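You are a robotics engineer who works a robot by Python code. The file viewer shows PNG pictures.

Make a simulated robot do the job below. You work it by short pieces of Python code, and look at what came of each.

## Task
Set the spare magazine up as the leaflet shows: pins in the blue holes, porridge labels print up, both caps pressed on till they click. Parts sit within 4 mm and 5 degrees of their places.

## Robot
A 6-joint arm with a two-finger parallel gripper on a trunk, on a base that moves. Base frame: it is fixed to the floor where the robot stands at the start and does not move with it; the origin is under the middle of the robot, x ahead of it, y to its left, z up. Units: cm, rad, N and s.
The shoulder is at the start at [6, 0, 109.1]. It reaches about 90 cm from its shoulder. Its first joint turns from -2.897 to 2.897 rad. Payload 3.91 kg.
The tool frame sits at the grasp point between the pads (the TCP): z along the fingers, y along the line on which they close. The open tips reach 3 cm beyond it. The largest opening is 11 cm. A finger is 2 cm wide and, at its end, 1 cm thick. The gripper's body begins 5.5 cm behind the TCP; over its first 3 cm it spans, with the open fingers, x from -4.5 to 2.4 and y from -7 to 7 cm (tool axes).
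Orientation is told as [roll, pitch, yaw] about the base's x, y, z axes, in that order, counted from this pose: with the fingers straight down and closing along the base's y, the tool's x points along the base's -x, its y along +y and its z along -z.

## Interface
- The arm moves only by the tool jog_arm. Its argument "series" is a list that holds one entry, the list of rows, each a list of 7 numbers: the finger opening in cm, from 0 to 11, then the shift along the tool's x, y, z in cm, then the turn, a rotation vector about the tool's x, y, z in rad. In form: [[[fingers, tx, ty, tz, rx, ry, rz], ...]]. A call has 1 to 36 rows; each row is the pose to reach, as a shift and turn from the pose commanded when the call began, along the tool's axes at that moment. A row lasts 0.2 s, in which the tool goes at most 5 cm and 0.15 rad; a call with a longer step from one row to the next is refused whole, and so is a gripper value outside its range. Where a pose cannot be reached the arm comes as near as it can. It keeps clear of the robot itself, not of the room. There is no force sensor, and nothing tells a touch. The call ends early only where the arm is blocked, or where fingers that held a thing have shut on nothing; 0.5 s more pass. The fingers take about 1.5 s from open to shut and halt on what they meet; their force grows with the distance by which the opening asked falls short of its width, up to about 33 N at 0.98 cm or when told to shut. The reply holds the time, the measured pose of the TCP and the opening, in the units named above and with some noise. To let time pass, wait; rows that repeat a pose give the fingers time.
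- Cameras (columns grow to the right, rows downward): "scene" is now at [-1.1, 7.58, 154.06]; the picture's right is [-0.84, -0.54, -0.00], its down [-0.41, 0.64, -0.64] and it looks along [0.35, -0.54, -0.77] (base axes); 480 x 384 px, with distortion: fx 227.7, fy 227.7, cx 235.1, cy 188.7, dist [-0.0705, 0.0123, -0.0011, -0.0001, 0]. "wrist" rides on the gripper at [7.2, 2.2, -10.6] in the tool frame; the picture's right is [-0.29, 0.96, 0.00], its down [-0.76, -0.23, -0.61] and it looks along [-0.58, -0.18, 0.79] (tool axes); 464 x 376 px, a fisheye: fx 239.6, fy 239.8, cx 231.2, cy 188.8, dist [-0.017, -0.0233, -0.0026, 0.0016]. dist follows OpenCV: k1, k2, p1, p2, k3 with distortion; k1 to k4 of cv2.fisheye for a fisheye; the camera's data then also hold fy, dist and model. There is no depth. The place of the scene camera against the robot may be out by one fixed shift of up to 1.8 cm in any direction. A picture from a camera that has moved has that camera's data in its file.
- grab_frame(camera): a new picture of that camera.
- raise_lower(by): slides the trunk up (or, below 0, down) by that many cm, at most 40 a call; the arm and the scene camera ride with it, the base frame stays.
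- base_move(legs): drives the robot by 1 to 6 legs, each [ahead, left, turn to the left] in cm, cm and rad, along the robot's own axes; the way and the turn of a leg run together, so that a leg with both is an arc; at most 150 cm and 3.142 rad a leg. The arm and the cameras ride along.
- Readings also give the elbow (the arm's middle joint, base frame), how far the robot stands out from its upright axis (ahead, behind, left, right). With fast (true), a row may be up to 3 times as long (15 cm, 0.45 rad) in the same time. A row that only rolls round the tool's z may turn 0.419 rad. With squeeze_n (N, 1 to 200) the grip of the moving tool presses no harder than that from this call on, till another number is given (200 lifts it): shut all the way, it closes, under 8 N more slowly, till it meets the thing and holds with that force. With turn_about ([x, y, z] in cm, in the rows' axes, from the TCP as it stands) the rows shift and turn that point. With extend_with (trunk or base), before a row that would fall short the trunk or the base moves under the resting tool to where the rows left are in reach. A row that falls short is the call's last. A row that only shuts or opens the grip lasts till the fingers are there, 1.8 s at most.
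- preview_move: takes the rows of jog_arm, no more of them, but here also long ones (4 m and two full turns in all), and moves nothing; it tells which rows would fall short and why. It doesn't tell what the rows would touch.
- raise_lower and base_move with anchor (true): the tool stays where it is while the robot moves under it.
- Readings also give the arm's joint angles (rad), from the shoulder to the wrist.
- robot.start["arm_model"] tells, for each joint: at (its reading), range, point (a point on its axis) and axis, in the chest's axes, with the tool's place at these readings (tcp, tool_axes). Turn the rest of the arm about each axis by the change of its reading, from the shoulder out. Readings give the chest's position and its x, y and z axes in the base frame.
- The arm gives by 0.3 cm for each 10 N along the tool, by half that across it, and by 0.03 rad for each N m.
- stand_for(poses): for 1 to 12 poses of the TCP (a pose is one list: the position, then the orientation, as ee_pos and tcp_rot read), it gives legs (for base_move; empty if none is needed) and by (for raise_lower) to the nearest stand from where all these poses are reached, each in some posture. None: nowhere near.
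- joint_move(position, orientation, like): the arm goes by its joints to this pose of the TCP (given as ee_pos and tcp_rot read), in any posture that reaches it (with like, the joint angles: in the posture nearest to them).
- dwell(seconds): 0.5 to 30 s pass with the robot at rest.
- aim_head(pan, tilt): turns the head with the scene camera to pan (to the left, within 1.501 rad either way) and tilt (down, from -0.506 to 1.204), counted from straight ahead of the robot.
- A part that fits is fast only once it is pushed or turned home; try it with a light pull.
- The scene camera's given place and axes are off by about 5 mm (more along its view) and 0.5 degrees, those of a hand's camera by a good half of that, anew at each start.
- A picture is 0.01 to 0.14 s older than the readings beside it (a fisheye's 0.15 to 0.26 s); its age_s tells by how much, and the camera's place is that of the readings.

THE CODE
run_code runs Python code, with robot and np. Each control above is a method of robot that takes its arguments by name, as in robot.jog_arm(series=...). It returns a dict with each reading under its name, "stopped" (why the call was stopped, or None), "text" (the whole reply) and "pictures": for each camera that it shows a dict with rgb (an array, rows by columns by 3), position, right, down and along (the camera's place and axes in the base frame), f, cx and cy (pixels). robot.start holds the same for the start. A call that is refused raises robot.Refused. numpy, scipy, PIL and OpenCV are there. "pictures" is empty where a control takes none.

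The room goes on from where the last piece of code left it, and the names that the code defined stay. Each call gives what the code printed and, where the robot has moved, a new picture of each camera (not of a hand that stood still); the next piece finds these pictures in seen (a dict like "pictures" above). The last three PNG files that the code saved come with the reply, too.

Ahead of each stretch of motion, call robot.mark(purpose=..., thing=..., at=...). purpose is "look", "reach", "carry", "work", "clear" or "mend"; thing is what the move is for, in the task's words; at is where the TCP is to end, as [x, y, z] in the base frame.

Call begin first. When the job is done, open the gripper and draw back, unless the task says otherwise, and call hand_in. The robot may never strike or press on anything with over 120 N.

Request:
begin()

```text
The code runs in /workdir/runs/start0.
time_s: 0.0
ee_pos: [8.58, -40.63, 116.99]
tcp_rot: [-0.001, -0.001, 0.0]
grip_width: 11.0
joint angles: [1.508, 0.295, 0.0, 1.401, 0.0, 1.445, -1.506]
elbow: [6.59, -7.8, 144.86]
trunk travel left (down, up): [-53.1, 5.9]
robot x, y, heading: [-0.4, 0.09, -0.001]
stands out: [29.6, 29.6, 29.6, 47.6]
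chest position: [-0.1, -0.05, 108.95]
chest axes: [[1.0, 0.0, 0.0002], [0.0, 1.0, 0.0004], [-0.0002, -0.0004, 1.0]]
head pan, tilt: [-0.997, 0.871]
at 0 s; pictures: scene, wrist
```

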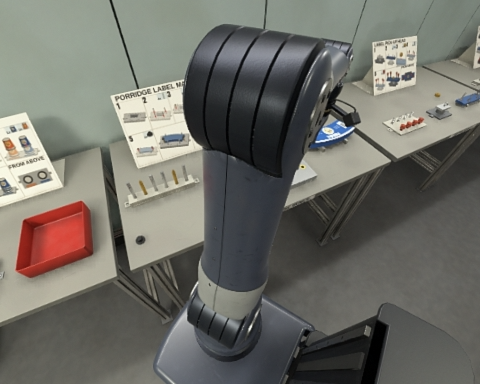

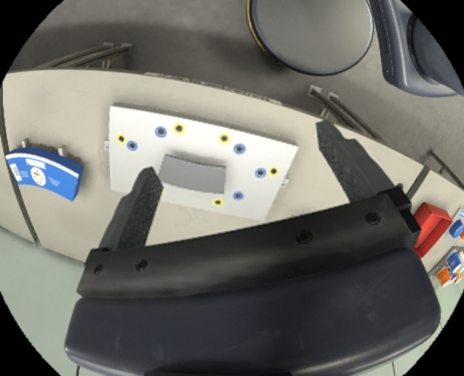

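```python
import numpy as np, cv2
from PIL import Image
print(robot.start.keys())
print(robot.start['arm_model'])
for k,p in robot.start['pictures'].items():
    print(k,{a:b for a,b in p.items() if a!='rgb'})
def save(p,name,s=3,box=None):
    im=p['rgb'] if isinstance(p,dict) else p
    if box: im=im[box[1]:box[3],box[0]:box[2]]
    Image.fromarray(im).resize((int(im.shape[1]*s),int(im.shape[0]*s)),Image.BICUBIC).save(name)
save(robot.start['pictures']['scene'],'a.png')
save(robot.start['pictures']['wrist'],'b.png')
```

```text
dict_keys(['stopped', 'text', 'time_s', 'ee_pos', 'tcp_rot', 'grip_width', 'joint angles', 'elbow', 'trunk travel left (down, up)', 'robot x, y, heading', 'stands out', 'chest position', 'chest axes', 'head pan, tilt', 'pictures', 'arm_model'])
{'at': [1.50709, 0.29426, 0.0, 1.4015, 0.0, 1.44583, -1.50709], 'range': [[-2.86234, 2.86234], [-1.46608, 2.05949], [0.0, 0.0], [0.03491, 2.6529], [-2.86234, 2.86234], [-2.00713, 2.00713], [-3.00197, 3.00197]], 'point': [[6.02, 0.03, -16.55], [6.03, 0.04, 0.01], [6.23, -3.12, 10.47], [6.52, -7.62, 35.72], [7.18, -17.89, 31.41], [8.62, -40.52, 28.57], [8.62, -40.52, 21.57]], 'axis': [[-0.0002, -0.0004, -1.0], [0.998, 0.0636, -0.0003], [0.0, 0.0, 0.0], [0.998, 0.0636, -0.0003], [0.0631, -0.9902, -0.1243], [0.998, 0.0636, -0.0003], [-0.0003, -0.0004, -1.0]], 'slides': [False, False, False, False, False, False, False], 'tcp': [8.61, -40.52, 8.07], 'tool_axes': [[-1.0, 0.0001, 0.0003], [0.0001, 1.0, -0.0004], [-0.0003, -0.0004, -1.0]]}
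scene {'position': array([ -1.1 ,   7.58, 154.06]), 'right': array([-8.400e-01, -5.425e-01, -4.000e-04]), 'down': array([-0.4148,  0.6428, -0.6439]), 'along': array([ 0.3496, -0.5408, -0.7651]), 'f': 227.7, 'cx': 235.1, 'cy': 188.7, 'fy': 227.7, 'dist': array([-0.0705,  0.0123, -0.0011, -0.0001,  0.    ]), 'model': 'radial', 'age_s': 0.042}
wrist {'position': array([  1.26, -38.45, 127.66]), 'right': array([ 2.907e-01,  9.568e-01, -1.000e-04]), 'down': array([ 0.7612, -0.2312,  0.6059]), 'along': array([ 0.5797, -0.1763, -0.7955]), 'f': 239.6, 'cx': 231.2, 'cy': 188.8, 'fy': 239.8, 'dist': array([-0.017 , -0.0233, -0.0026,  0.0016]), 'model': 'fisheye', 'age_s': 0.214}
at 0 s; pictures: a.png, b.png
```

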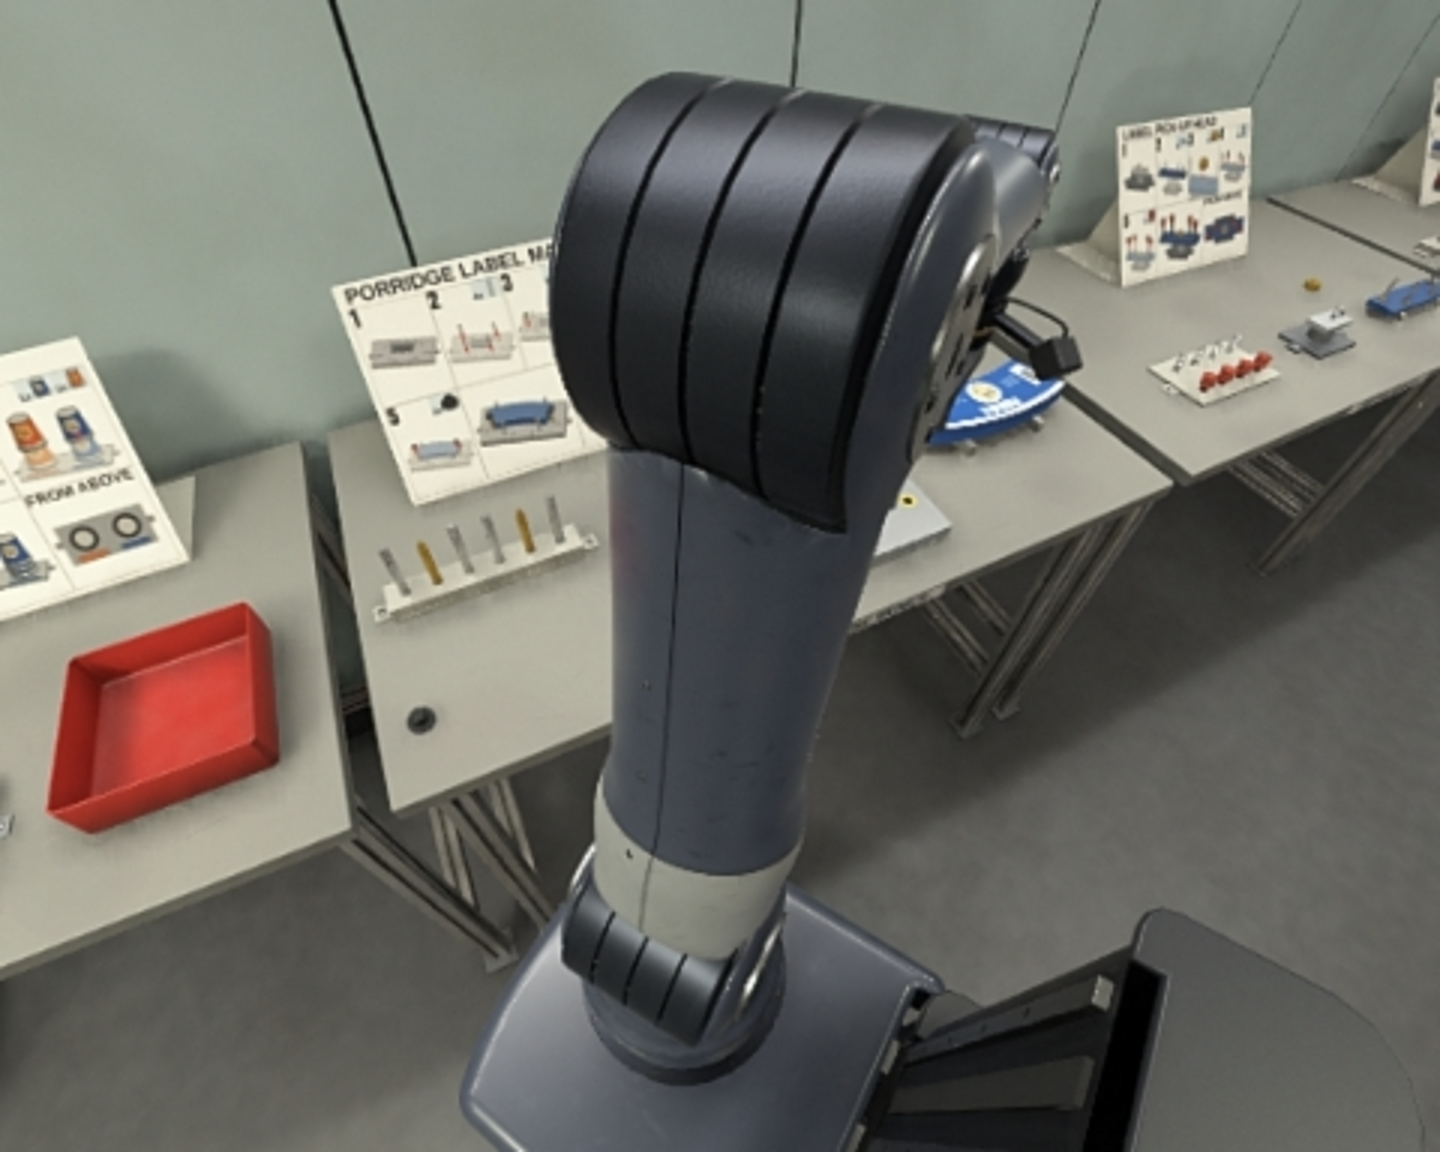

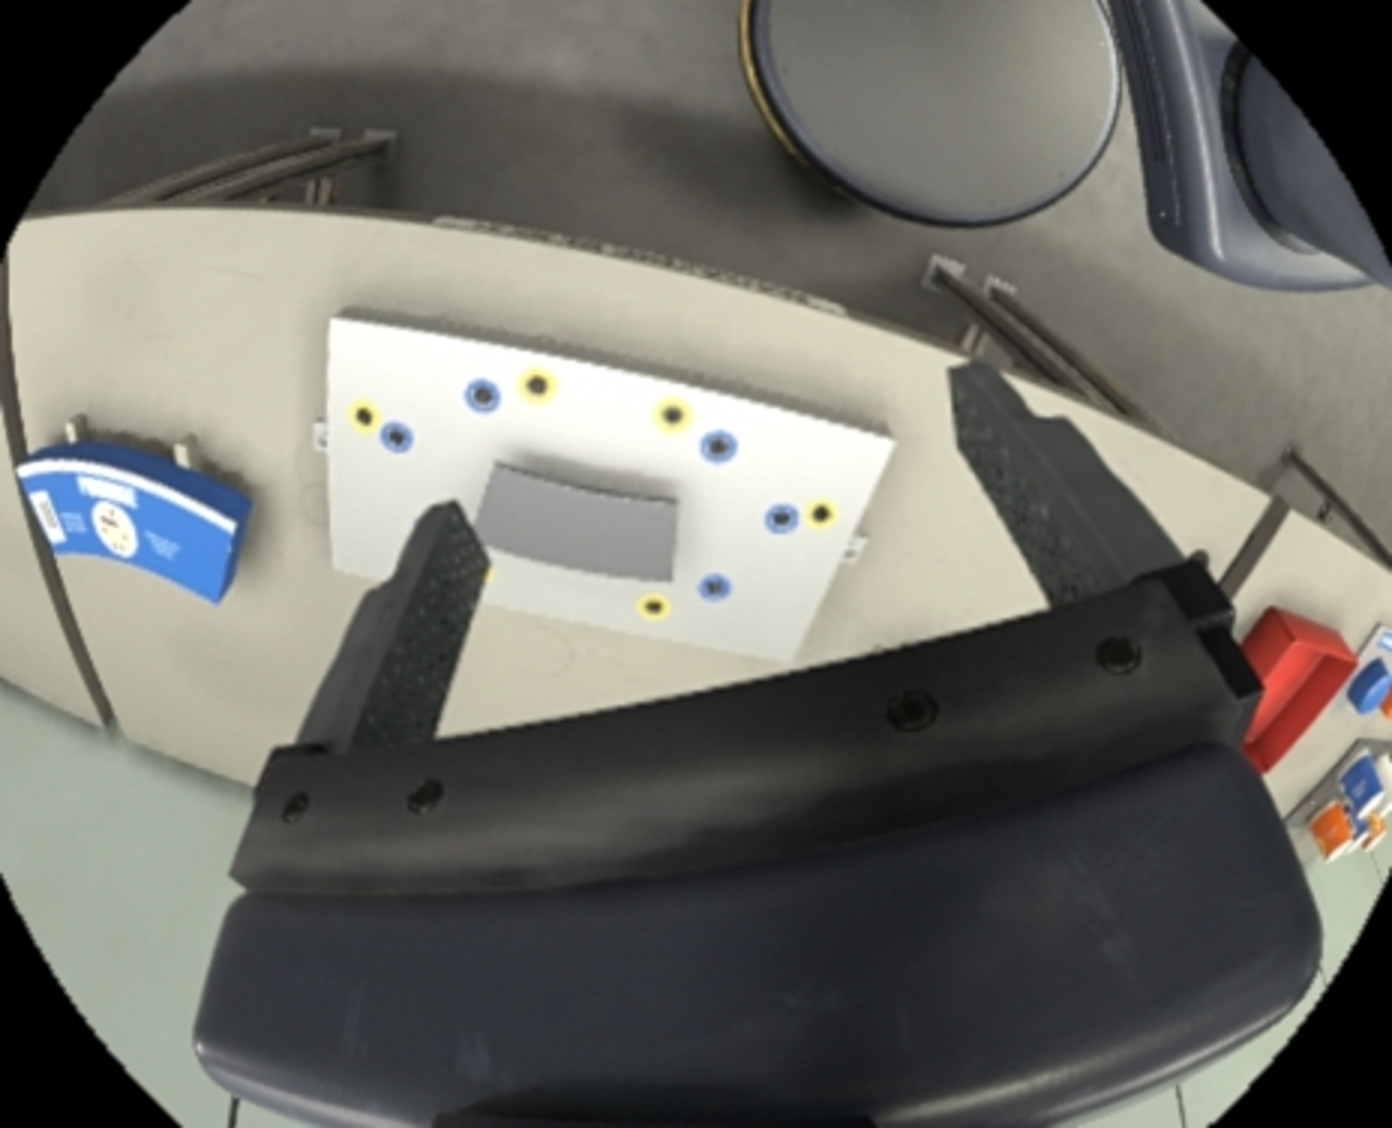

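```python
from scipy.spatial.transform import Rotation as Rot
from scipy.optimize import least_squares
np.set_printoptions(precision=3,suppress=True,linewidth=150)
def KD(p): return np.array([[p['f'],0,p['cx']],[0,p['fy'],p['cy']],[0,0,1.]]),np.array(p['dist'],float)
def Rc(p): return np.array([p['right'],p['down'],p['along']]).T
def ray(p,uv):
    K,D=KD(p); uv=np.array(uv,float).reshape(-1,1,2)
    if p['model']=='fisheye':
        xd=(uv[:,0,0]-K[0,2])/K[0,0]; yd=(uv[:,0,1]-K[1,2])/K[1,1]; td=np.hypot(xd,yd); t=td.copy()
        for i in range(30):
            t=t-(t*(1+D[0]*t**2+D[1]*t**4+D[2]*t**6+D[3]*t**8)-td)/(1+3*D[0]*t**2+5*D[1]*t**4+7*D[2]*t**6+9*D[3]*t**8)
        d=np.c_[np.sin(t)*xd/(td+1e-12),np.sin(t)*yd/(td+1e-12),np.cos(t)]
    else:
        n=cv2.undistortPointsIter(uv,K,D,None,None,(3,100,1e-9))[:,0]; d=np.c_[n,np.ones(len(n))]
    d=d@Rc(p).T; return (d/np.linalg.norm(d,axis=1)[:,None]).squeeze()
def proj(p,X):
    K,D=KD(p); X=np.array(X,float); sh=X.shape[:-1]; c=(X.reshape(-1,3)-p['position'])@Rc(p)
    if p['model']=='fisheye':
        r=np.hypot(c[:,0],c[:,1])+1e-12; t=np.arctan2(r,c[:,2]); td=t*(1+D[0]*t**2+D[1]*t**4+D[2]*t**6+D[3]*t**8)
        x=c[:,0]/r*td; y=c[:,1]/r*td
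    else:
        a=c[:,0]/c[:,2]; b=c[:,1]/c[:,2]; r2=a*a+b*b; k=1+D[0]*r2+D[1]*r2**2+D[4]*r2**3
        x=a*k+2*D[2]*a*b+D[3]*(r2+2*a*a); y=b*k+D[2]*(r2+2*b*b)+2*D[3]*a*b
    return np.c_[K[0,0]*x+K[0,2],K[1,1]*y+K[1,2]].reshape(sh+(2,))
def onz(p,uv,z):
    d=np.atleast_2d(ray(p,uv)); return (p['position']+d*((z-p['position'][2])/d[:,2:3])).squeeze()
def tri(obs):
    A=np.zeros((3,3));b=np.zeros(3)
    for p,uv in obs:
        d=ray(p,uv);M=np.eye(3)-np.outer(d,d);A+=M;b+=M@p['position']
    X=np.linalg.solve(A,b); return X,[np.round(proj(p,X)-uv,1) for p,uv in obs]
def px(u,v,s=3,box=(0,0)): return np.array([(u+.5)/s-.5+box[0],(v+.5)/s-.5+box[1]])
S0=robot.start['pictures']['scene'];W0=robot.start['pictures']['wrist']
print(tri([(S0,px(907,499)),(W0,px(363,416))]))
print(tri([(S0,px(950,526)),(W0,px(333,318))]))
print(tri([(S0,px(984,392)),(W0,px(116,527))]))
print(tri([(S0,px(1172,484)),(W0,px(8,222))]))
print(tri([(S0,px(393,808)),(W0,px(1272,497))]))
save(S0,'a.png',8,(100,70,220,220))
```

```text
(array([ 12.11 , -64.063,  88.424]), [array([0.3, 0.3]), array([0.1, 0.8])])
(array([  5.352, -63.04 ,  87.875]), [array([0.3, 0.2]), array([0.2, 0.6])])
(array([ 10.539, -91.263,  90.56 ]), [array([0.1, 0.3]), array([-0.1,  0.5])])
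(array([-19.856, -90.879,  87.194]), [array([ 0.5, -0.5]), array([ 0.8, -0.3])])
(array([39.296,  3.977, 85.935]), [array([0.3, 0.4]), array([-0. ,  0.6])])
at 0 s; pictures: a.png
```

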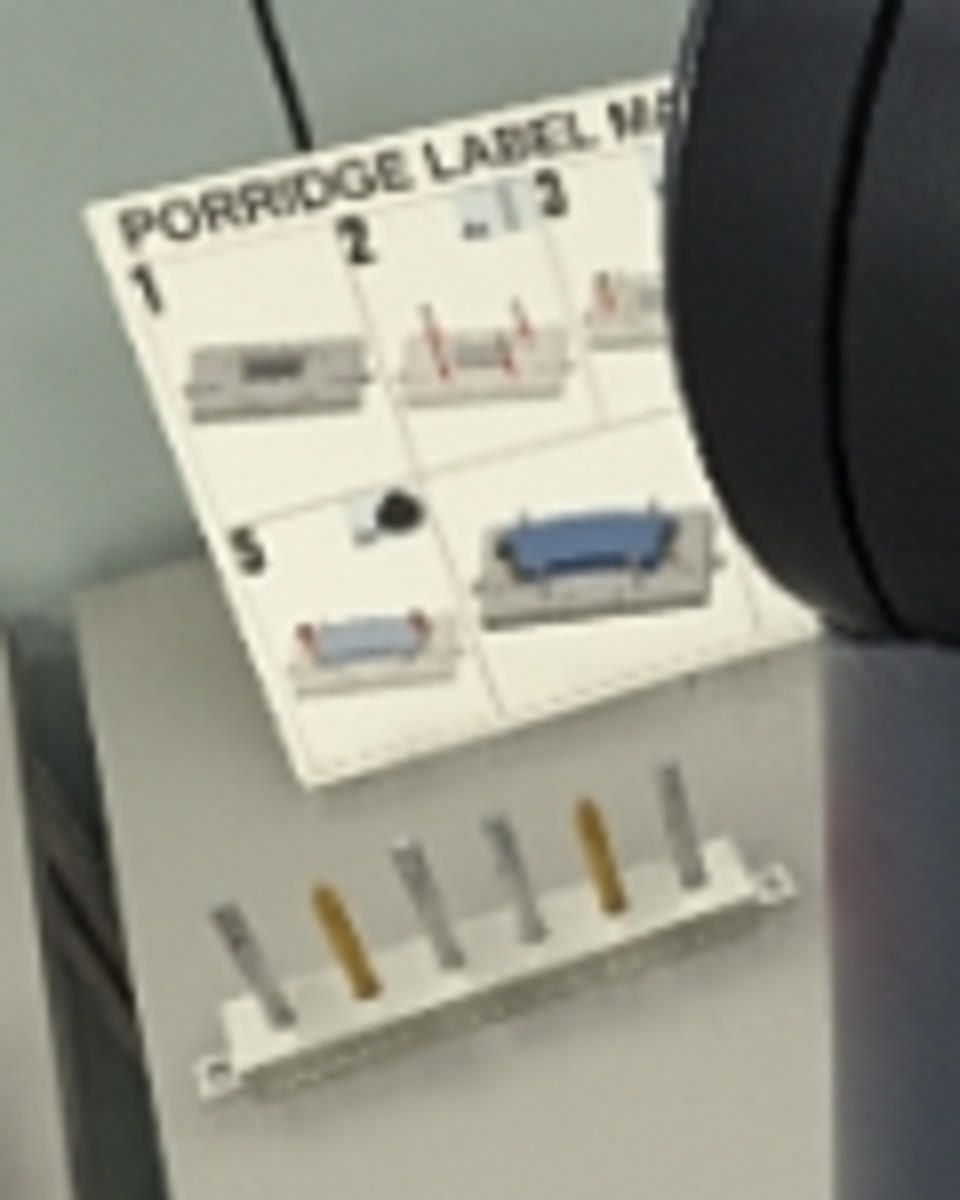

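```python
def ortho(p,c,z,half,res,ang=0.,grid=None):
    # picture up = direction ang (base), right = to the right of it
    hx,hy=(half,half) if np.isscalar(half) else half
    f=np.array([np.cos(ang),np.sin(ang)]); r=np.array([np.sin(ang),-np.cos(ang)])
    U,V=np.meshgrid(np.arange(-hx,hx,res),np.arange(hy,-hy,-res))
    XY=np.array(c[:2])+U[...,None]*r+V[...,None]*f
    uv=proj(p,np.dstack([XY,np.full(U.shape,z)])).astype(np.float32)
    im=cv2.remap(p['rgb'],uv[...,0],uv[...,1],cv2.INTER_CUBIC)
    inv=lambda u,v: np.r_[np.array(c[:2])+(u*res-hx)*r+(hy-v*res)*f,z]
    return im,inv
TA=-0.558
a,inv0=ortho(S0,(35,-55),86.5,(75,45),0.12,TA)
b,_=ortho(W0,(35,-55),86.5,(75,45),0.12,TA)
save(a,'a.png',1);save(b,'b.png',1)
for n,uv in dict(cap=(421,719),leafL=(416,503),leafR=(606,446),rackL=(381,613),rackR=(590,541),back=(329,434)).items(): print(n,onz(S0,px(*uv),86.3))
for uv in [(397,437),(483,396),(718,446),(782,518),(714,587)]: print(onz(W0,px(*uv),88.2))
```

```text
cap [44.461 -4.705 86.3  ]
leafL [ 71.159 -27.868  86.3  ]
leafR [ 55.885 -52.329  86.3  ]
rackL [ 59.85 -12.03  86.3 ]
rackR [ 45.461 -35.693  86.3  ]
back [ 95.44  -30.948  86.3  ]
[ 14.244 -62.573  88.2  ]
[ 13.682 -55.737  88.2  ]
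[ 21.431 -43.077  88.2  ]
[ 27.773 -40.484  88.2  ]
[ 32.074 -46.391  88.2  ]
at 0 s; pictures: a.png, b.png
```

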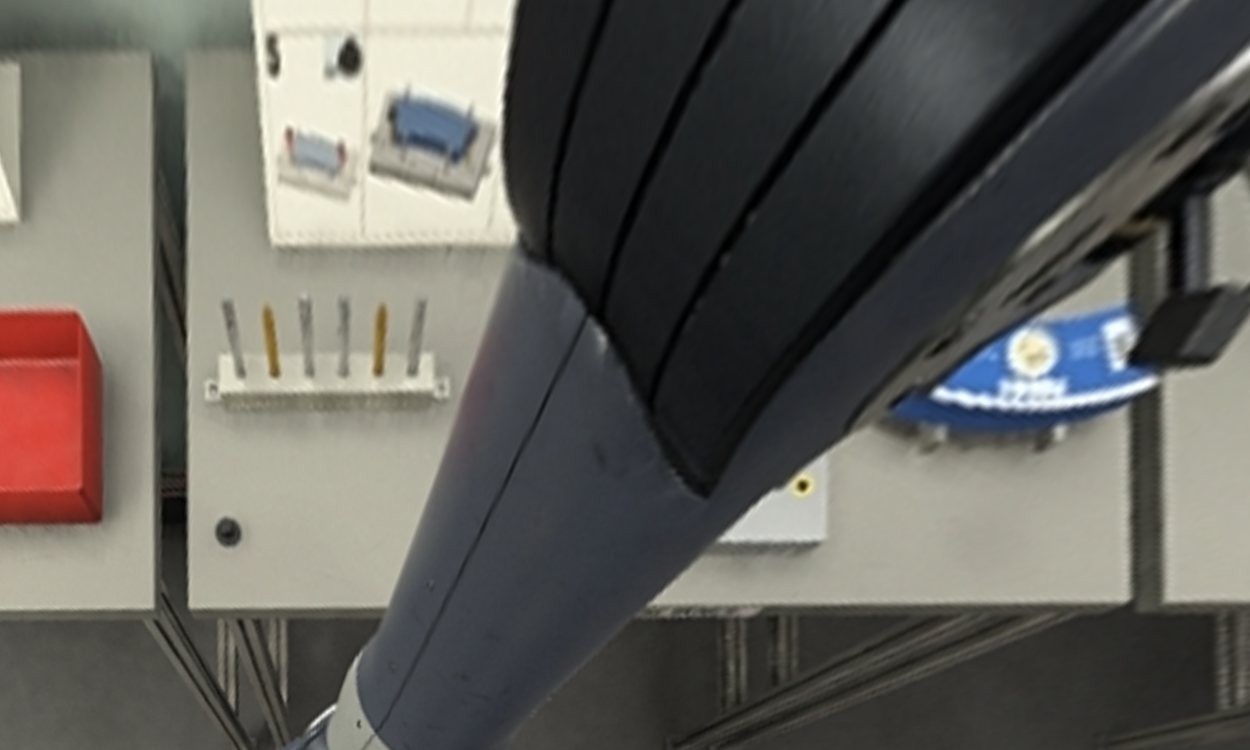

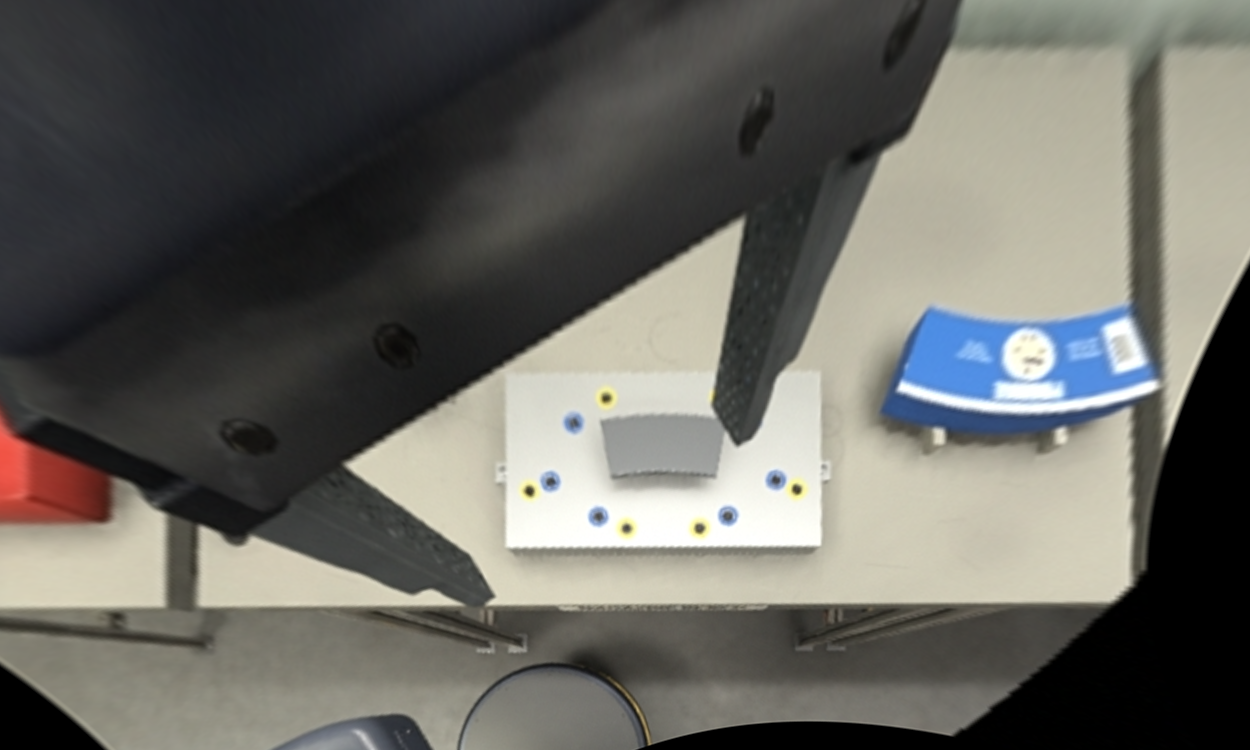

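```python
tv=np.array([np.sin(TA),-np.cos(TA),0]); nv=np.array([np.cos(TA),np.sin(TA),0]); zv=np.array([0,0,1.])
def TN(X): X=np.array(X,float); return np.stack([X@tv,X@nv,X@zv],-1)
def B(t,n,z): return t*tv+n*nv+z*zv
for uv in [(463,1100),(500,1005),(560,910),(590,850),(790,885),(940,985)]: print(uv,onz(S0,px(*uv),92),onz(S0,px(*uv),85))
for uv in [(1150,230),(1200,275),(1290,290),(1110,20)]: print(uv,onz(W0,px(*uv),92),onz(W0,px(*uv),85),onz(W0,px(*uv),78))
for uv in [(285,1020),(368,992),(452,962),(535,937),(614,908),(693,882)]: print(TN(onz(S0,px(*uv,8,(100,70)),88.5)))
print(TN([10.5,-91.3,90.5]))
poses=[list(B(-17,57,104))+[0,0,TA],list(B(72,57,100))+[0,0,TA+1.57],list(B(25,41,95))+[0,0,TA],list(B(-19.5,40,90))+[0,0,TA]]
print(robot.stand_for(poses=[[float(x) for x in p] for p in poses])['text'])
```

```text
(463, 1100) [14.399 16.778 92.   ] [16.147 17.815 85.   ]
(500, 1005) [16.403 10.541 92.   ] [18.377 10.875 85.   ]
(560, 910) [17.052  2.373 92.   ] [19.099  1.786 85.   ]
(590, 850) [18.088 -3.003 92.   ] [20.252 -4.197 85.   ]
(790, 885) [  1.701 -10.041  92.   ] [  2.017 -12.028  85.   ]
(940, 985) [-12.288  -9.611  92.   ] [-13.55 -11.55  85.  ]
(1150, 230) [ 11.966 -15.081  92.   ] [ 14.068 -10.494  85.   ] [16.169 -5.906 78.   ]
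(1200, 275) [ 15.1  -11.29  92.  ] [17.817 -5.959 85.   ] [20.534 -0.628 78.   ]
(1290, 290) [16.743 -2.392 92.   ] [19.782  4.686 85.   ] [22.821 11.764 78.   ]
(1110, 20) [ -0.705 -15.266  92.   ] [ -1.09  -10.715  85.   ] [-1.476 -6.164 78.   ]
[-17.569  57.053  88.5  ]
[-13.69   57.076  88.5  ]
[-9.668 57.206 88.5  ]
[-5.684 57.053 88.5  ]
[-1.733 57.233 88.5  ]
[ 2.249 57.23  88.5  ]
[71.892 57.25  90.5  ]
legs: [[-7.5, -30.0, 0.0], [0.0, 0.0, -0.524]]
by: 0.0
at 0 s; pictures: scene, wrist
```

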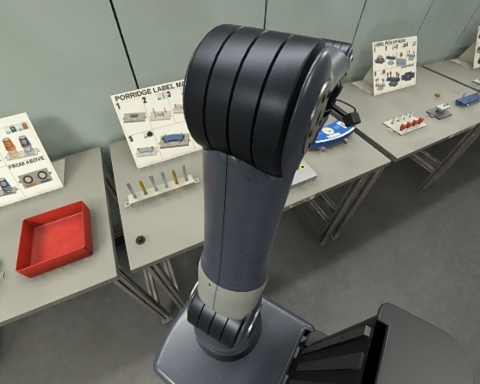

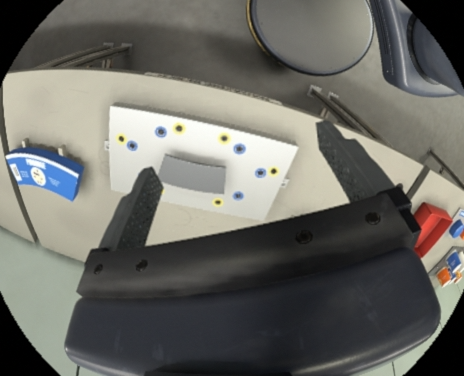

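```python
goal=B(27,6,0)[:2]-np.array([-0.4,0.09]); th=TA
V=np.array([[np.sin(th),-(1-np.cos(th))],[1-np.cos(th),np.sin(th)]])/th
al=np.linalg.solve(V,goal); print(al)
endtcp=B(27,6,0)+Rot.from_euler('z',th).apply([9,-40.7,117])
robot.mark(purpose='reach',thing='the stand in front of the spare magazine',at=[float(x) for x in endtcp])
r=robot.base_move(legs=[[float(al[0]),float(al[1]),th]]); print(r['text'])
robot.mark(purpose='look',thing='leaflet and parts',at=[float(x) for x in r['ee_pos']])
r=robot.aim_head(pan=0.15,tilt=0.82); print(r['text'])
S1=robot.grab_frame(camera='scene')['pictures']['scene']; save(S1,'a.png')
W1=robot.grab_frame(camera='wrist')['pictures']['wrist']; save(W1,'b.png')
```

```text
[ -1.275 -27.946]
time_s: 2.2
ee_pos: [-23.05, -65.03, 117.09]
tcp_rot: [0.0, 0.0, -0.559]
grip_width: 11.0
joint angles: [1.506, 0.295, 0.0, 1.4, 0.0, 1.447, -1.506]
elbow: [-7.55, -36.05, 144.99]
trunk travel left (down, up): [-53.1, 5.9]
robot x, y, heading: [-8.6, -25.73, -0.553]
stands out: [29.6, 29.6, 29.6, 47.6]
chest position: [-8.86, -26.0, 108.93]
chest axes: [[0.848, -0.53, 0.0002], [0.53, 0.848, 0.0005], [-0.0005, -0.0003, 1.0]]
head pan, tilt: [-0.997, 0.871]
time_s: 4.0
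ee_pos: [-23.02, -65.01, 117.09]
tcp_rot: [-0.002, 0.0, -0.559]
grip_width: 11.0
joint angles: [1.506, 0.295, 0.0, 1.401, 0.0, 1.447, -1.506]
elbow: [-7.55, -36.05, 144.99]
trunk travel left (down, up): [-53.1, 5.9]
robot x, y, heading: [-8.6, -25.73, -0.553]
stands out: [29.6, 29.6, 29.6, 47.6]
chest position: [-8.85, -25.98, 108.93]
chest axes: [[0.8481, -0.5298, 0.0002], [0.5298, 0.8481, 0.0003], [-0.0004, -0.0002, 1.0]]
head pan, tilt: [0.152, 0.822]
at 4 s; pictures: scene, wrist, a.png, b.png
```

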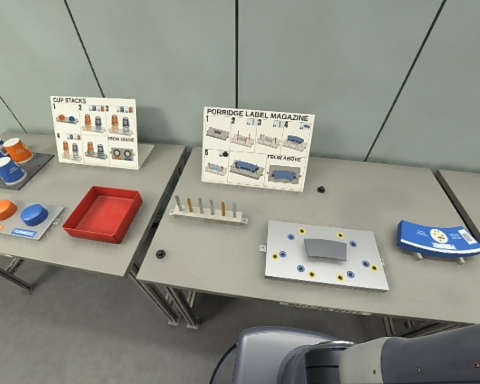

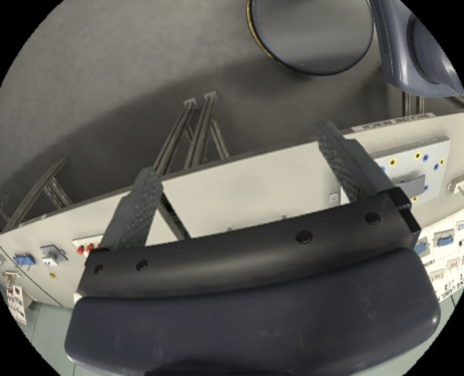

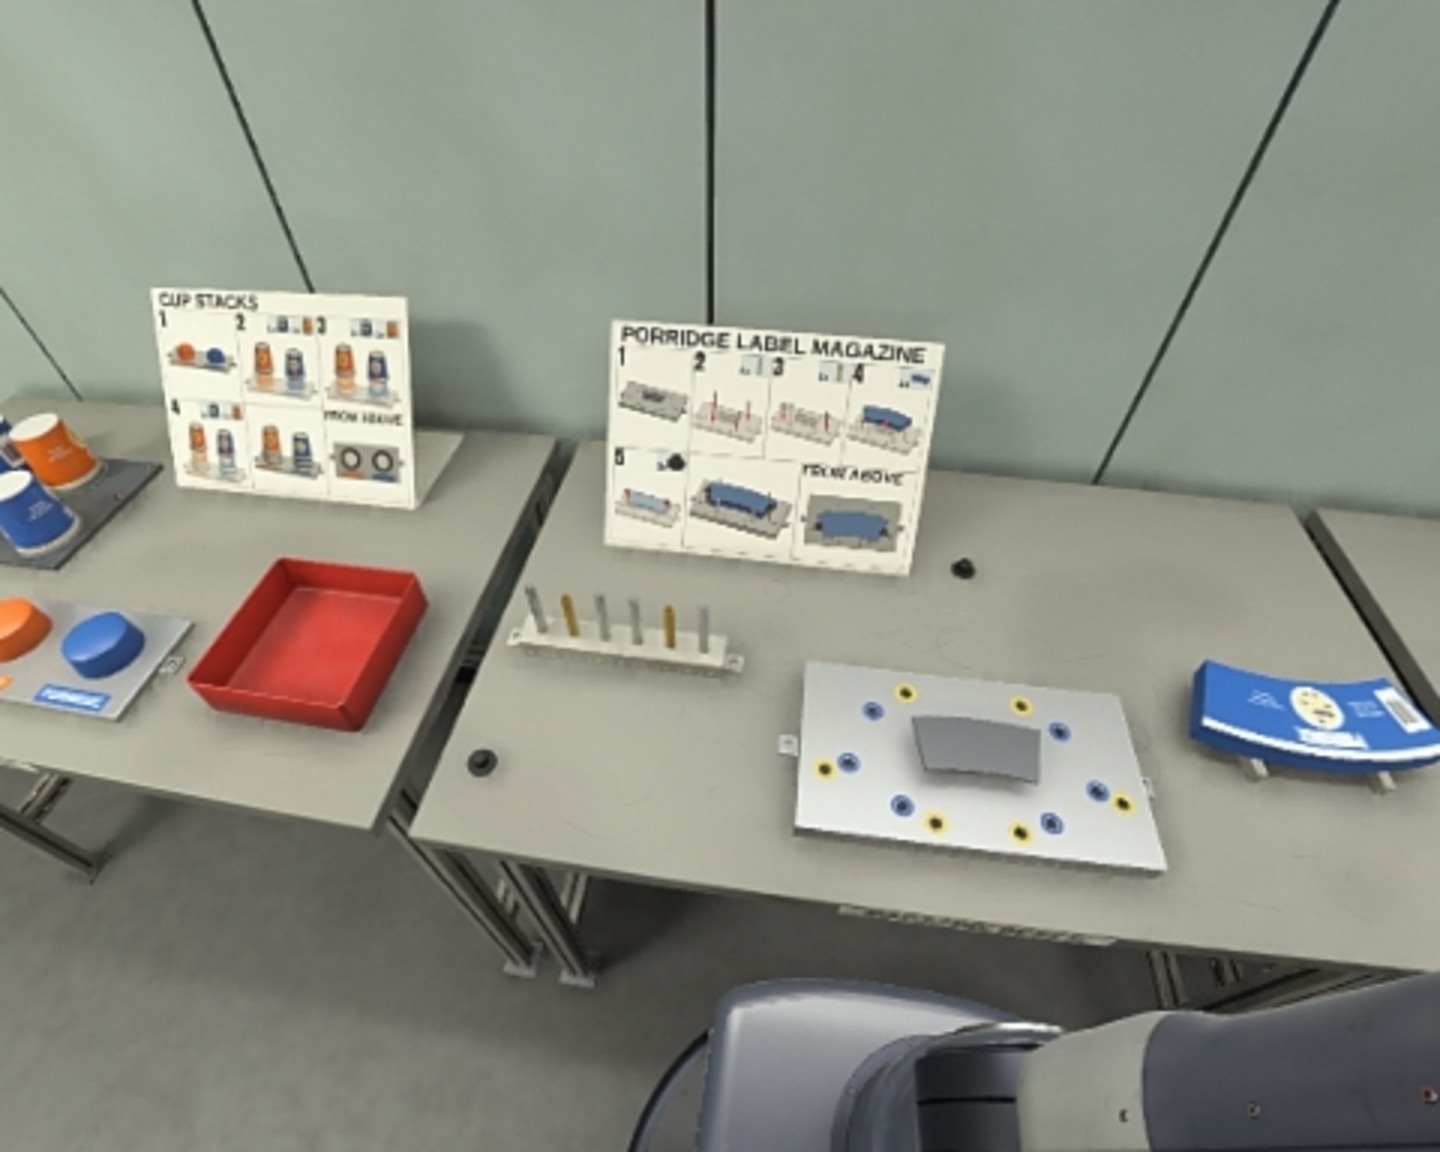

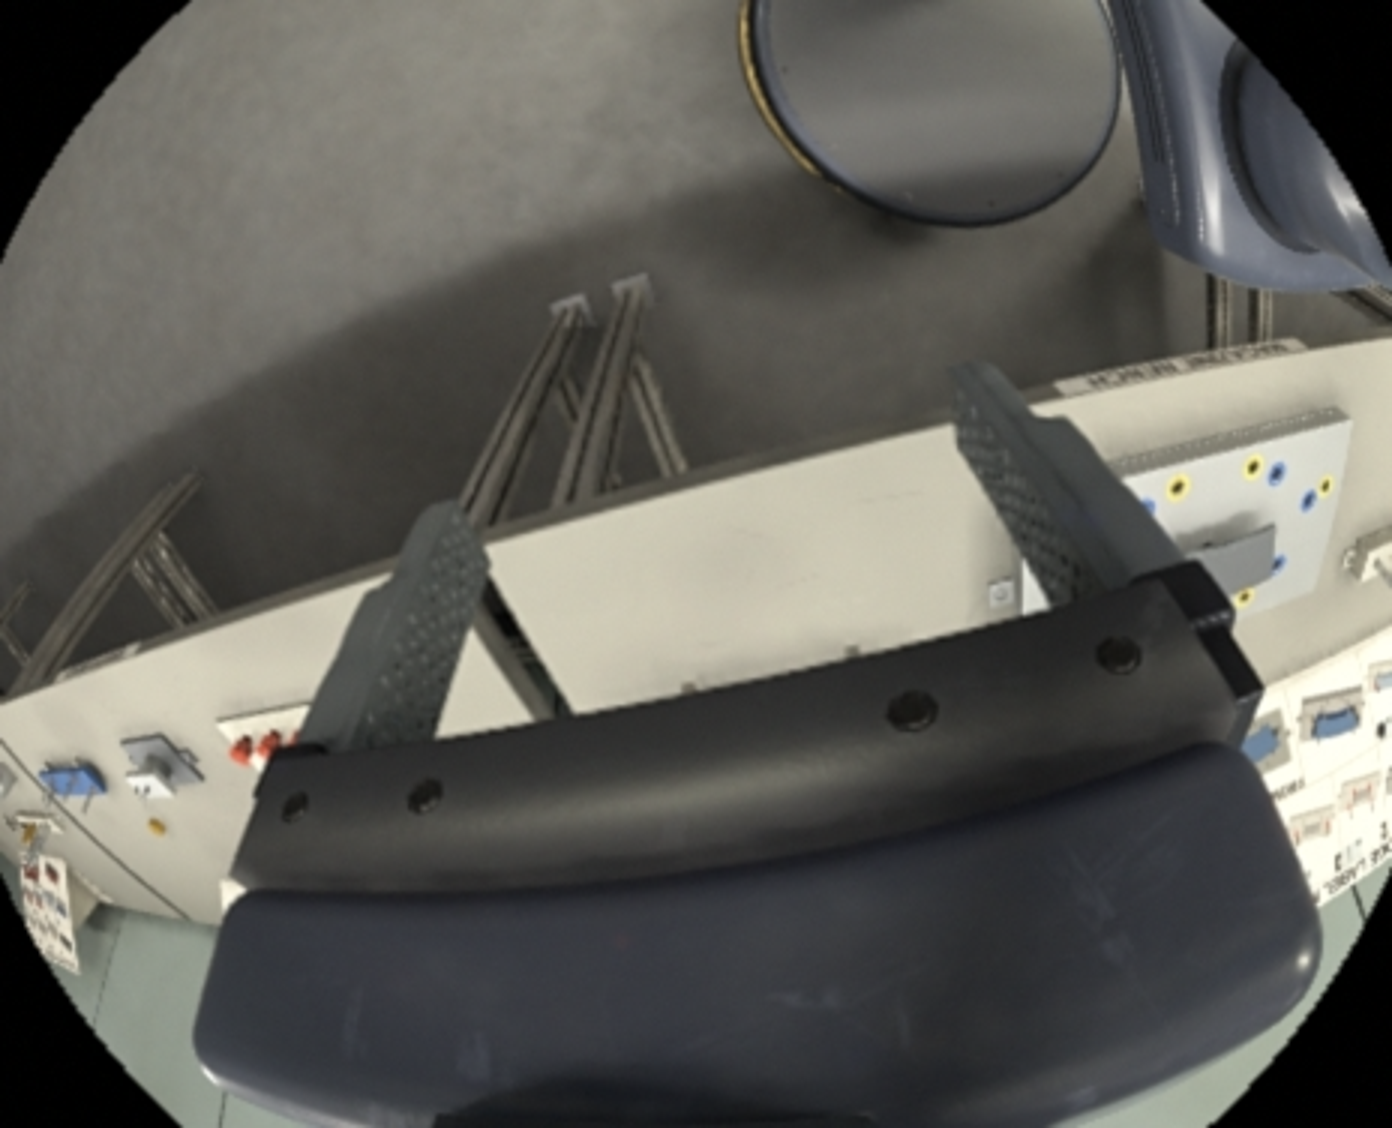

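```python
def grab(cam,n=6):
    rs=[robot.grab_frame(camera=cam) for i in range(n)]
    ps=[r['pictures'][cam] for r in rs]
    p=dict(ps[-1]); p['rgb']=np.round(np.mean([q['rgb'].astype(float) for q in ps],0)).astype(np.uint8)
    for k in ['position','right','down','along']: p[k]=np.mean([q[k] for q in ps],0)
    p['spread']=np.std([q['position'] for q in ps],0); p['r']=rs[-1]
    return p
S1=grab('scene',10); print(S1['spread'],S1['position'],S1['r']['text'],S1['r'].keys())
save(S1,'a.png',11,(195,100,320,198))
save(S1,'b.png',11,(145,180,260,270))
save(S1,'c.png',6,(255,175,480,300))
```

```text
[0. 0. 0.] [  2.87 -13.65 154.52] taken dict_keys(['stopped', 'text', 'taken', 'pictures'])
at 4 s; pictures: a.png, b.png, c.png
```

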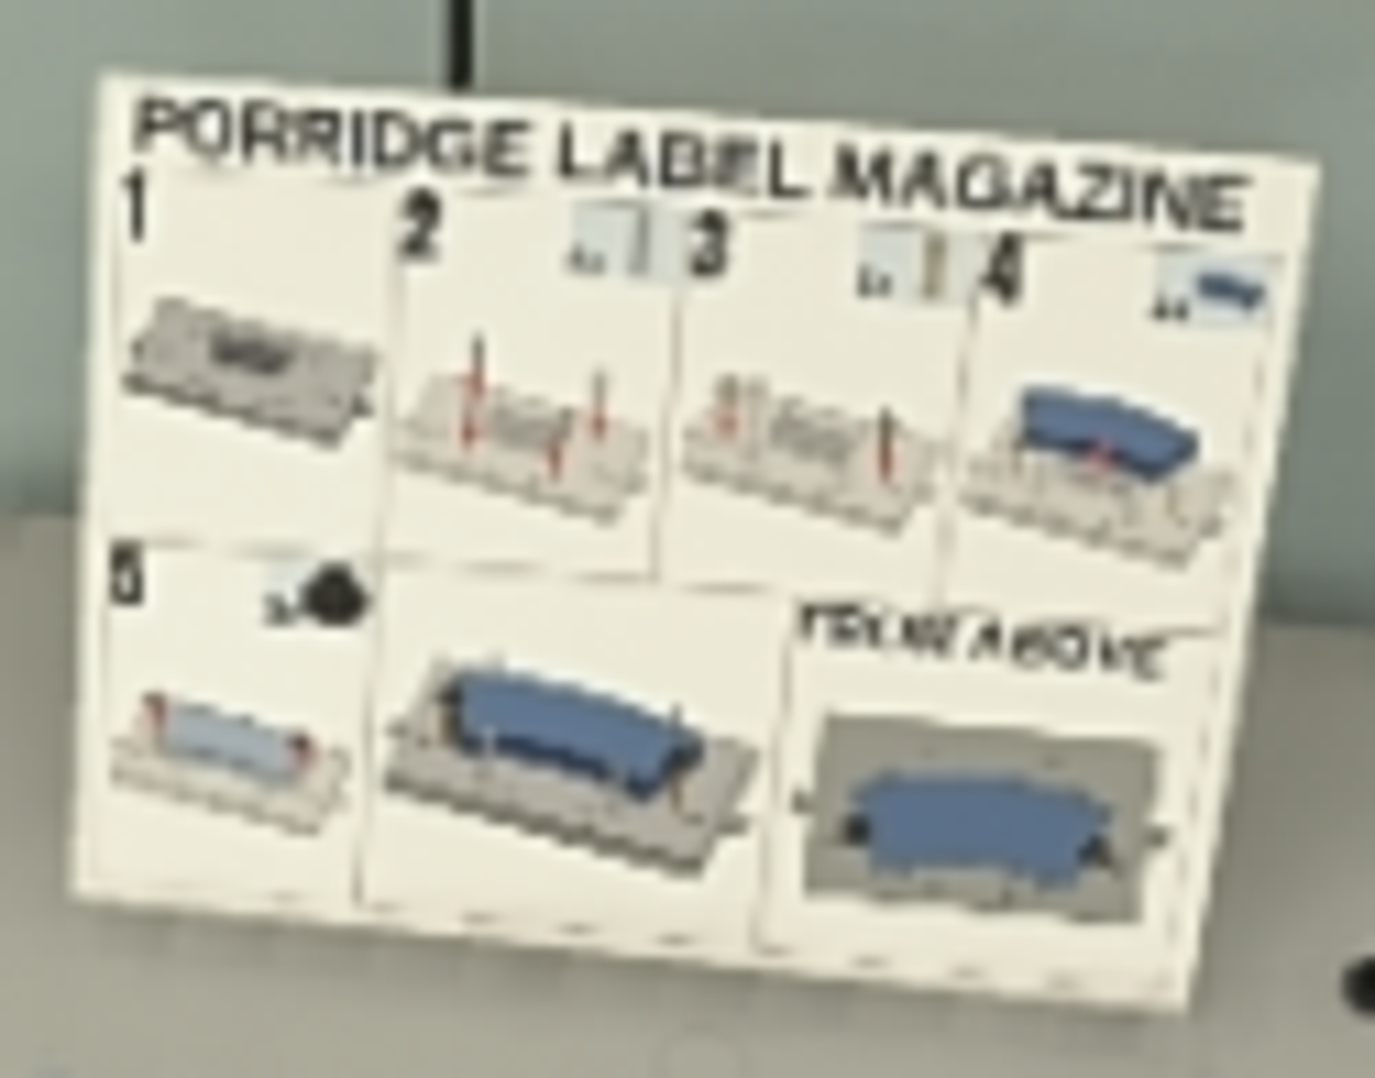

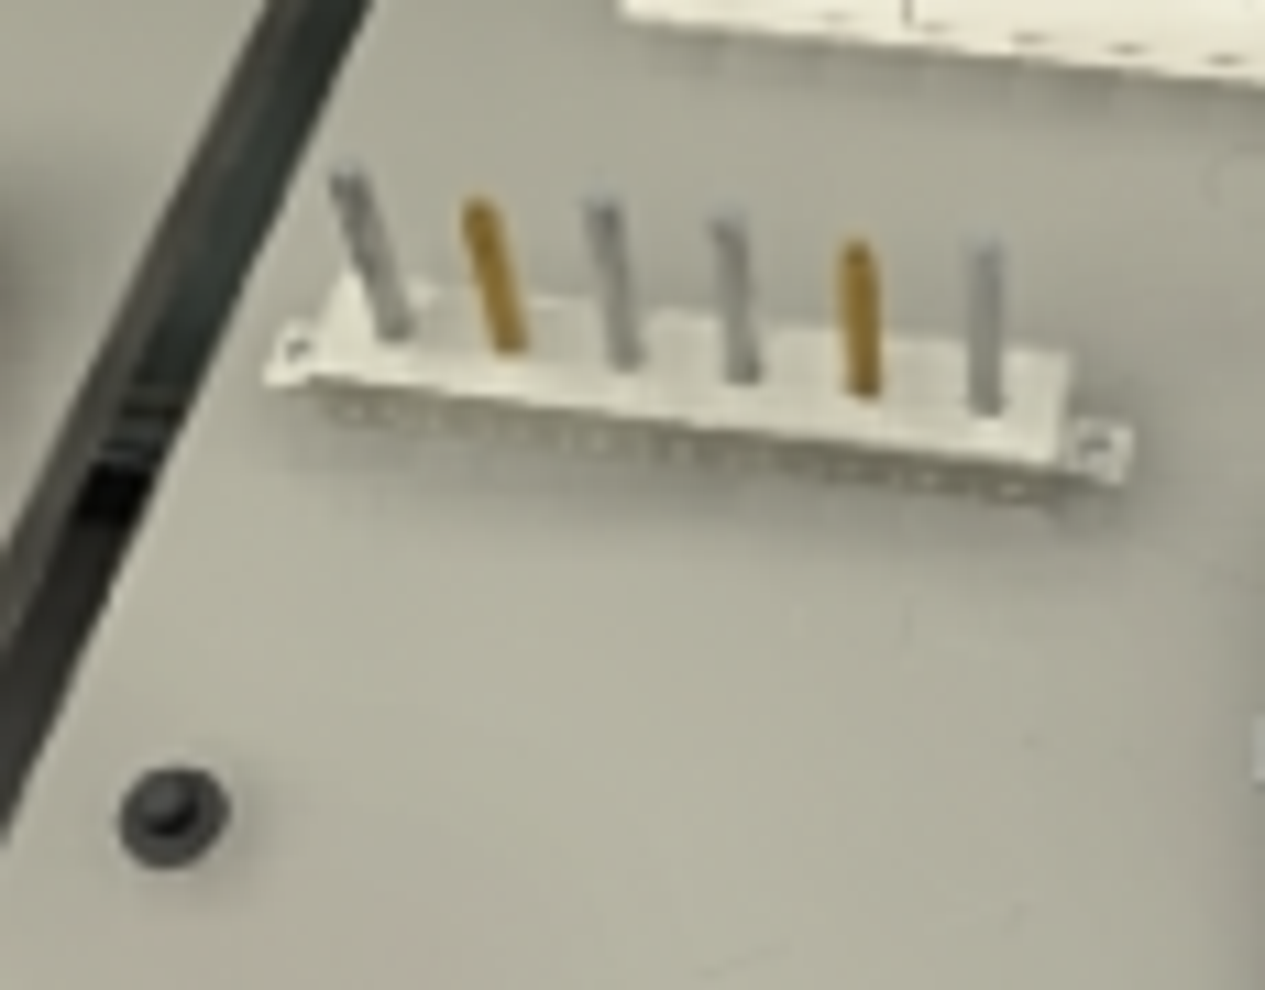

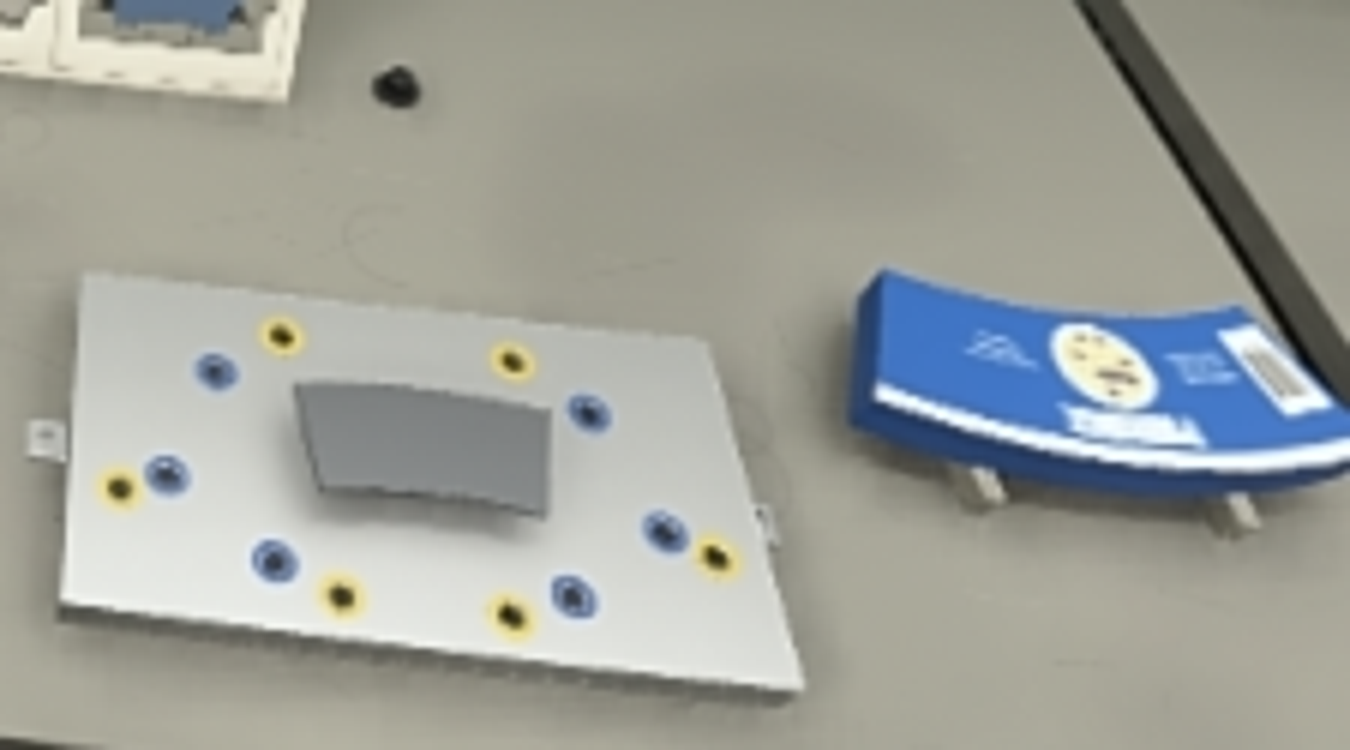

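```python
b0=lambda u,v: px(u,v,8,(100,70)); b1=lambda u,v: px(u,v,11,(145,180)); c1=lambda u,v: px(u,v,6,(255,175))
def T(n,obs):
    X,e=tri(obs); print(n,TN(X),e); return X
for i,(a,b) in enumerate(zip([(224,905),(322,884),(404,845),(496,818),(586,799),(668,764)],[(346,175),(476,203),(602,200),(727,215),(856,243),(988,245)])): T('top%d'%i,[(S0,b0(*a)),(S1,b1(*b))])
for i,(a,b) in enumerate(zip([(283,1018),(368,990),(452,960),(535,935),(614,906),(693,880)],[(398,330),(513,345),(627,360),(745,375),(865,392),(985,407)])): T('bot%d'%i,[(S0,b0(*a)),(S1,b1(*b))])
T('cap1',[(S0,px(421,719)),(S1,b1(175,817))])
T('tabL',[(S0,b0(219,1075)),(S1,b1(298,350))]);T('tabR',[(S0,b0(772,882)),(S1,b1(1097,447))])
T('corner',[(S0,px(393,808)),(S1,px(410,833))])
for n,a,b in [('R',(397,437),(665,531)),('FR',(483,396),(574,596)),('FL',(718,446),(274,561)),('L',(782,518),(167,475)),('BL',(714,587),(216,371))]: T(n,[(W0,px(*a)),(S1,c1(*b))])
T('padFL',[(W0,px(677,502)),(S1,c1(322,489))]);T('padFR',[(W0,px(497,464)),(S1,c1(547,515))]);T('padBL',[(W0,px(672,581)),(S1,c1(296,384))])
T('stFL',[(W0,px(236,524)),(S1,c1(874,401))]);T('stBL',[(W0,px(217,603)),(S1,c1(884,268))]);T('stC',[(W0,px(116,527)),(S1,c1(1105,366))]);T('stFLb',[(W0,px(253,498)),(S1,c1(850,421))])
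print('cap2',TN(onz(S1,c1(397,89),87)), 'leaflet',TN(onz(S1,px(909,576),86)),TN(onz(S1,px(604,544),86)))
T('leafTL',[(S0,px(331,285)),(S1,px(612,320))])
```

```text
top0 [-17.49   56.91   96.575] [array([0.1, 0.1]), array([-0. , -0.1])]
top1 [-13.448  56.988  95.911] [array([0.2, 0.1]), array([-0.1, -0.2])]
top2 [-9.646 57.749 95.9  ] [array([0.3, 0.2]), array([-0.1, -0.3])]
top3 [-5.553 57.433 96.174] [array([0.1, 0. ]), array([-0. , -0.1])]
top4 [-1.53  57.269 95.779] [array([0.1, 0.1]), array([-0. , -0.1])]
top5 [ 2.483 57.622 95.996] [array([0.1, 0.1]), array([-0. , -0.1])]
bot0 [-17.664  57.622  87.933] [array([0.3, 0.2]), array([-0.1, -0.3])]
bot1 [-13.667  57.651  87.88 ] [array([0.3, 0.2]), array([-0.1, -0.3])]
bot2 [-9.567 57.225 88.458] [array([0.3, 0.2]), array([-0.2, -0.3])]
bot3 [-5.604 57.337 88.231] [array([0.2, 0.1]), array([-0.1, -0.2])]
bot4 [-1.596 57.169 88.488] [array([0.4, 0.3]), array([-0.2, -0.4])]
bot5 [ 2.374 57.1   88.568] [array([0.4, 0.3]), array([-0.2, -0.4])]
cap1 [-19.516  40.291  85.966] [array([0.4, 0.2]), array([-0.2, -0.4])]
tabL [-21.495  57.478  85.986] [array([-0.1, -0.1]), array([0.1, 0.1])]
tabR [ 6.126 57.403 86.486] [array([0.1, 0. ]), array([-0. , -0.1])]
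corner [-24.317  31.605  85.41 ] [array([0.3, 0.1]), array([-0.1, -0.2])]
R [45.319 44.861 88.967] [array([-0.2,  0.5]), array([-0.1,  0.3])]
FR [39.811 40.594 89.344] [array([-0.1,  0.2]), array([-0. ,  0.1])]
FL [25.231 40.928 88.414] [array([-0.1,  0.2]), array([-0. ,  0.1])]
L [19.743 44.862 88.544] [array([-0.1,  0.3]), array([-0. ,  0.2])]
BL [22.396 51.775 88.276] [array([-0.1,  0.2]), array([-0. ,  0.1])]
padFL [27.062 43.671 91.419] [array([-0.1,  0.1]), array([-0. ,  0.1])]
padFR [37.92  43.364 92.08 ] [array([-0.1,  0.2]), array([-0. ,  0.1])]
padBL [25.951 49.401 91.672] [array([-0.2,  0.3]), array([-0.1,  0.2])]
stFL [56.925 52.415 91.883] [array([0., 0.]), array([ 0., -0.])]
stBL [62.094 63.387 89.71 ] [array([-0.3,  0.1]), array([-0.3,  0.1])]
stC [73.275 58.244 89.375] [array([-0.6, -0.1]), array([-0.6, -0.1])]
stFLb [59.168 54.677 86.011] [array([-0.8,  0.5]), array([-0.6,  0.4])]
cap2 [35.197 76.636 87.   ] leaflet [28.002 75.222 86.   ] [-14.557  74.969  86.   ]
leafTL [-14.321  89.284 112.65 ] [array([0.2, 0.2]), array([-0.1, -0.2])]
at 4 s; pictures: none, as the robot has not moved
```

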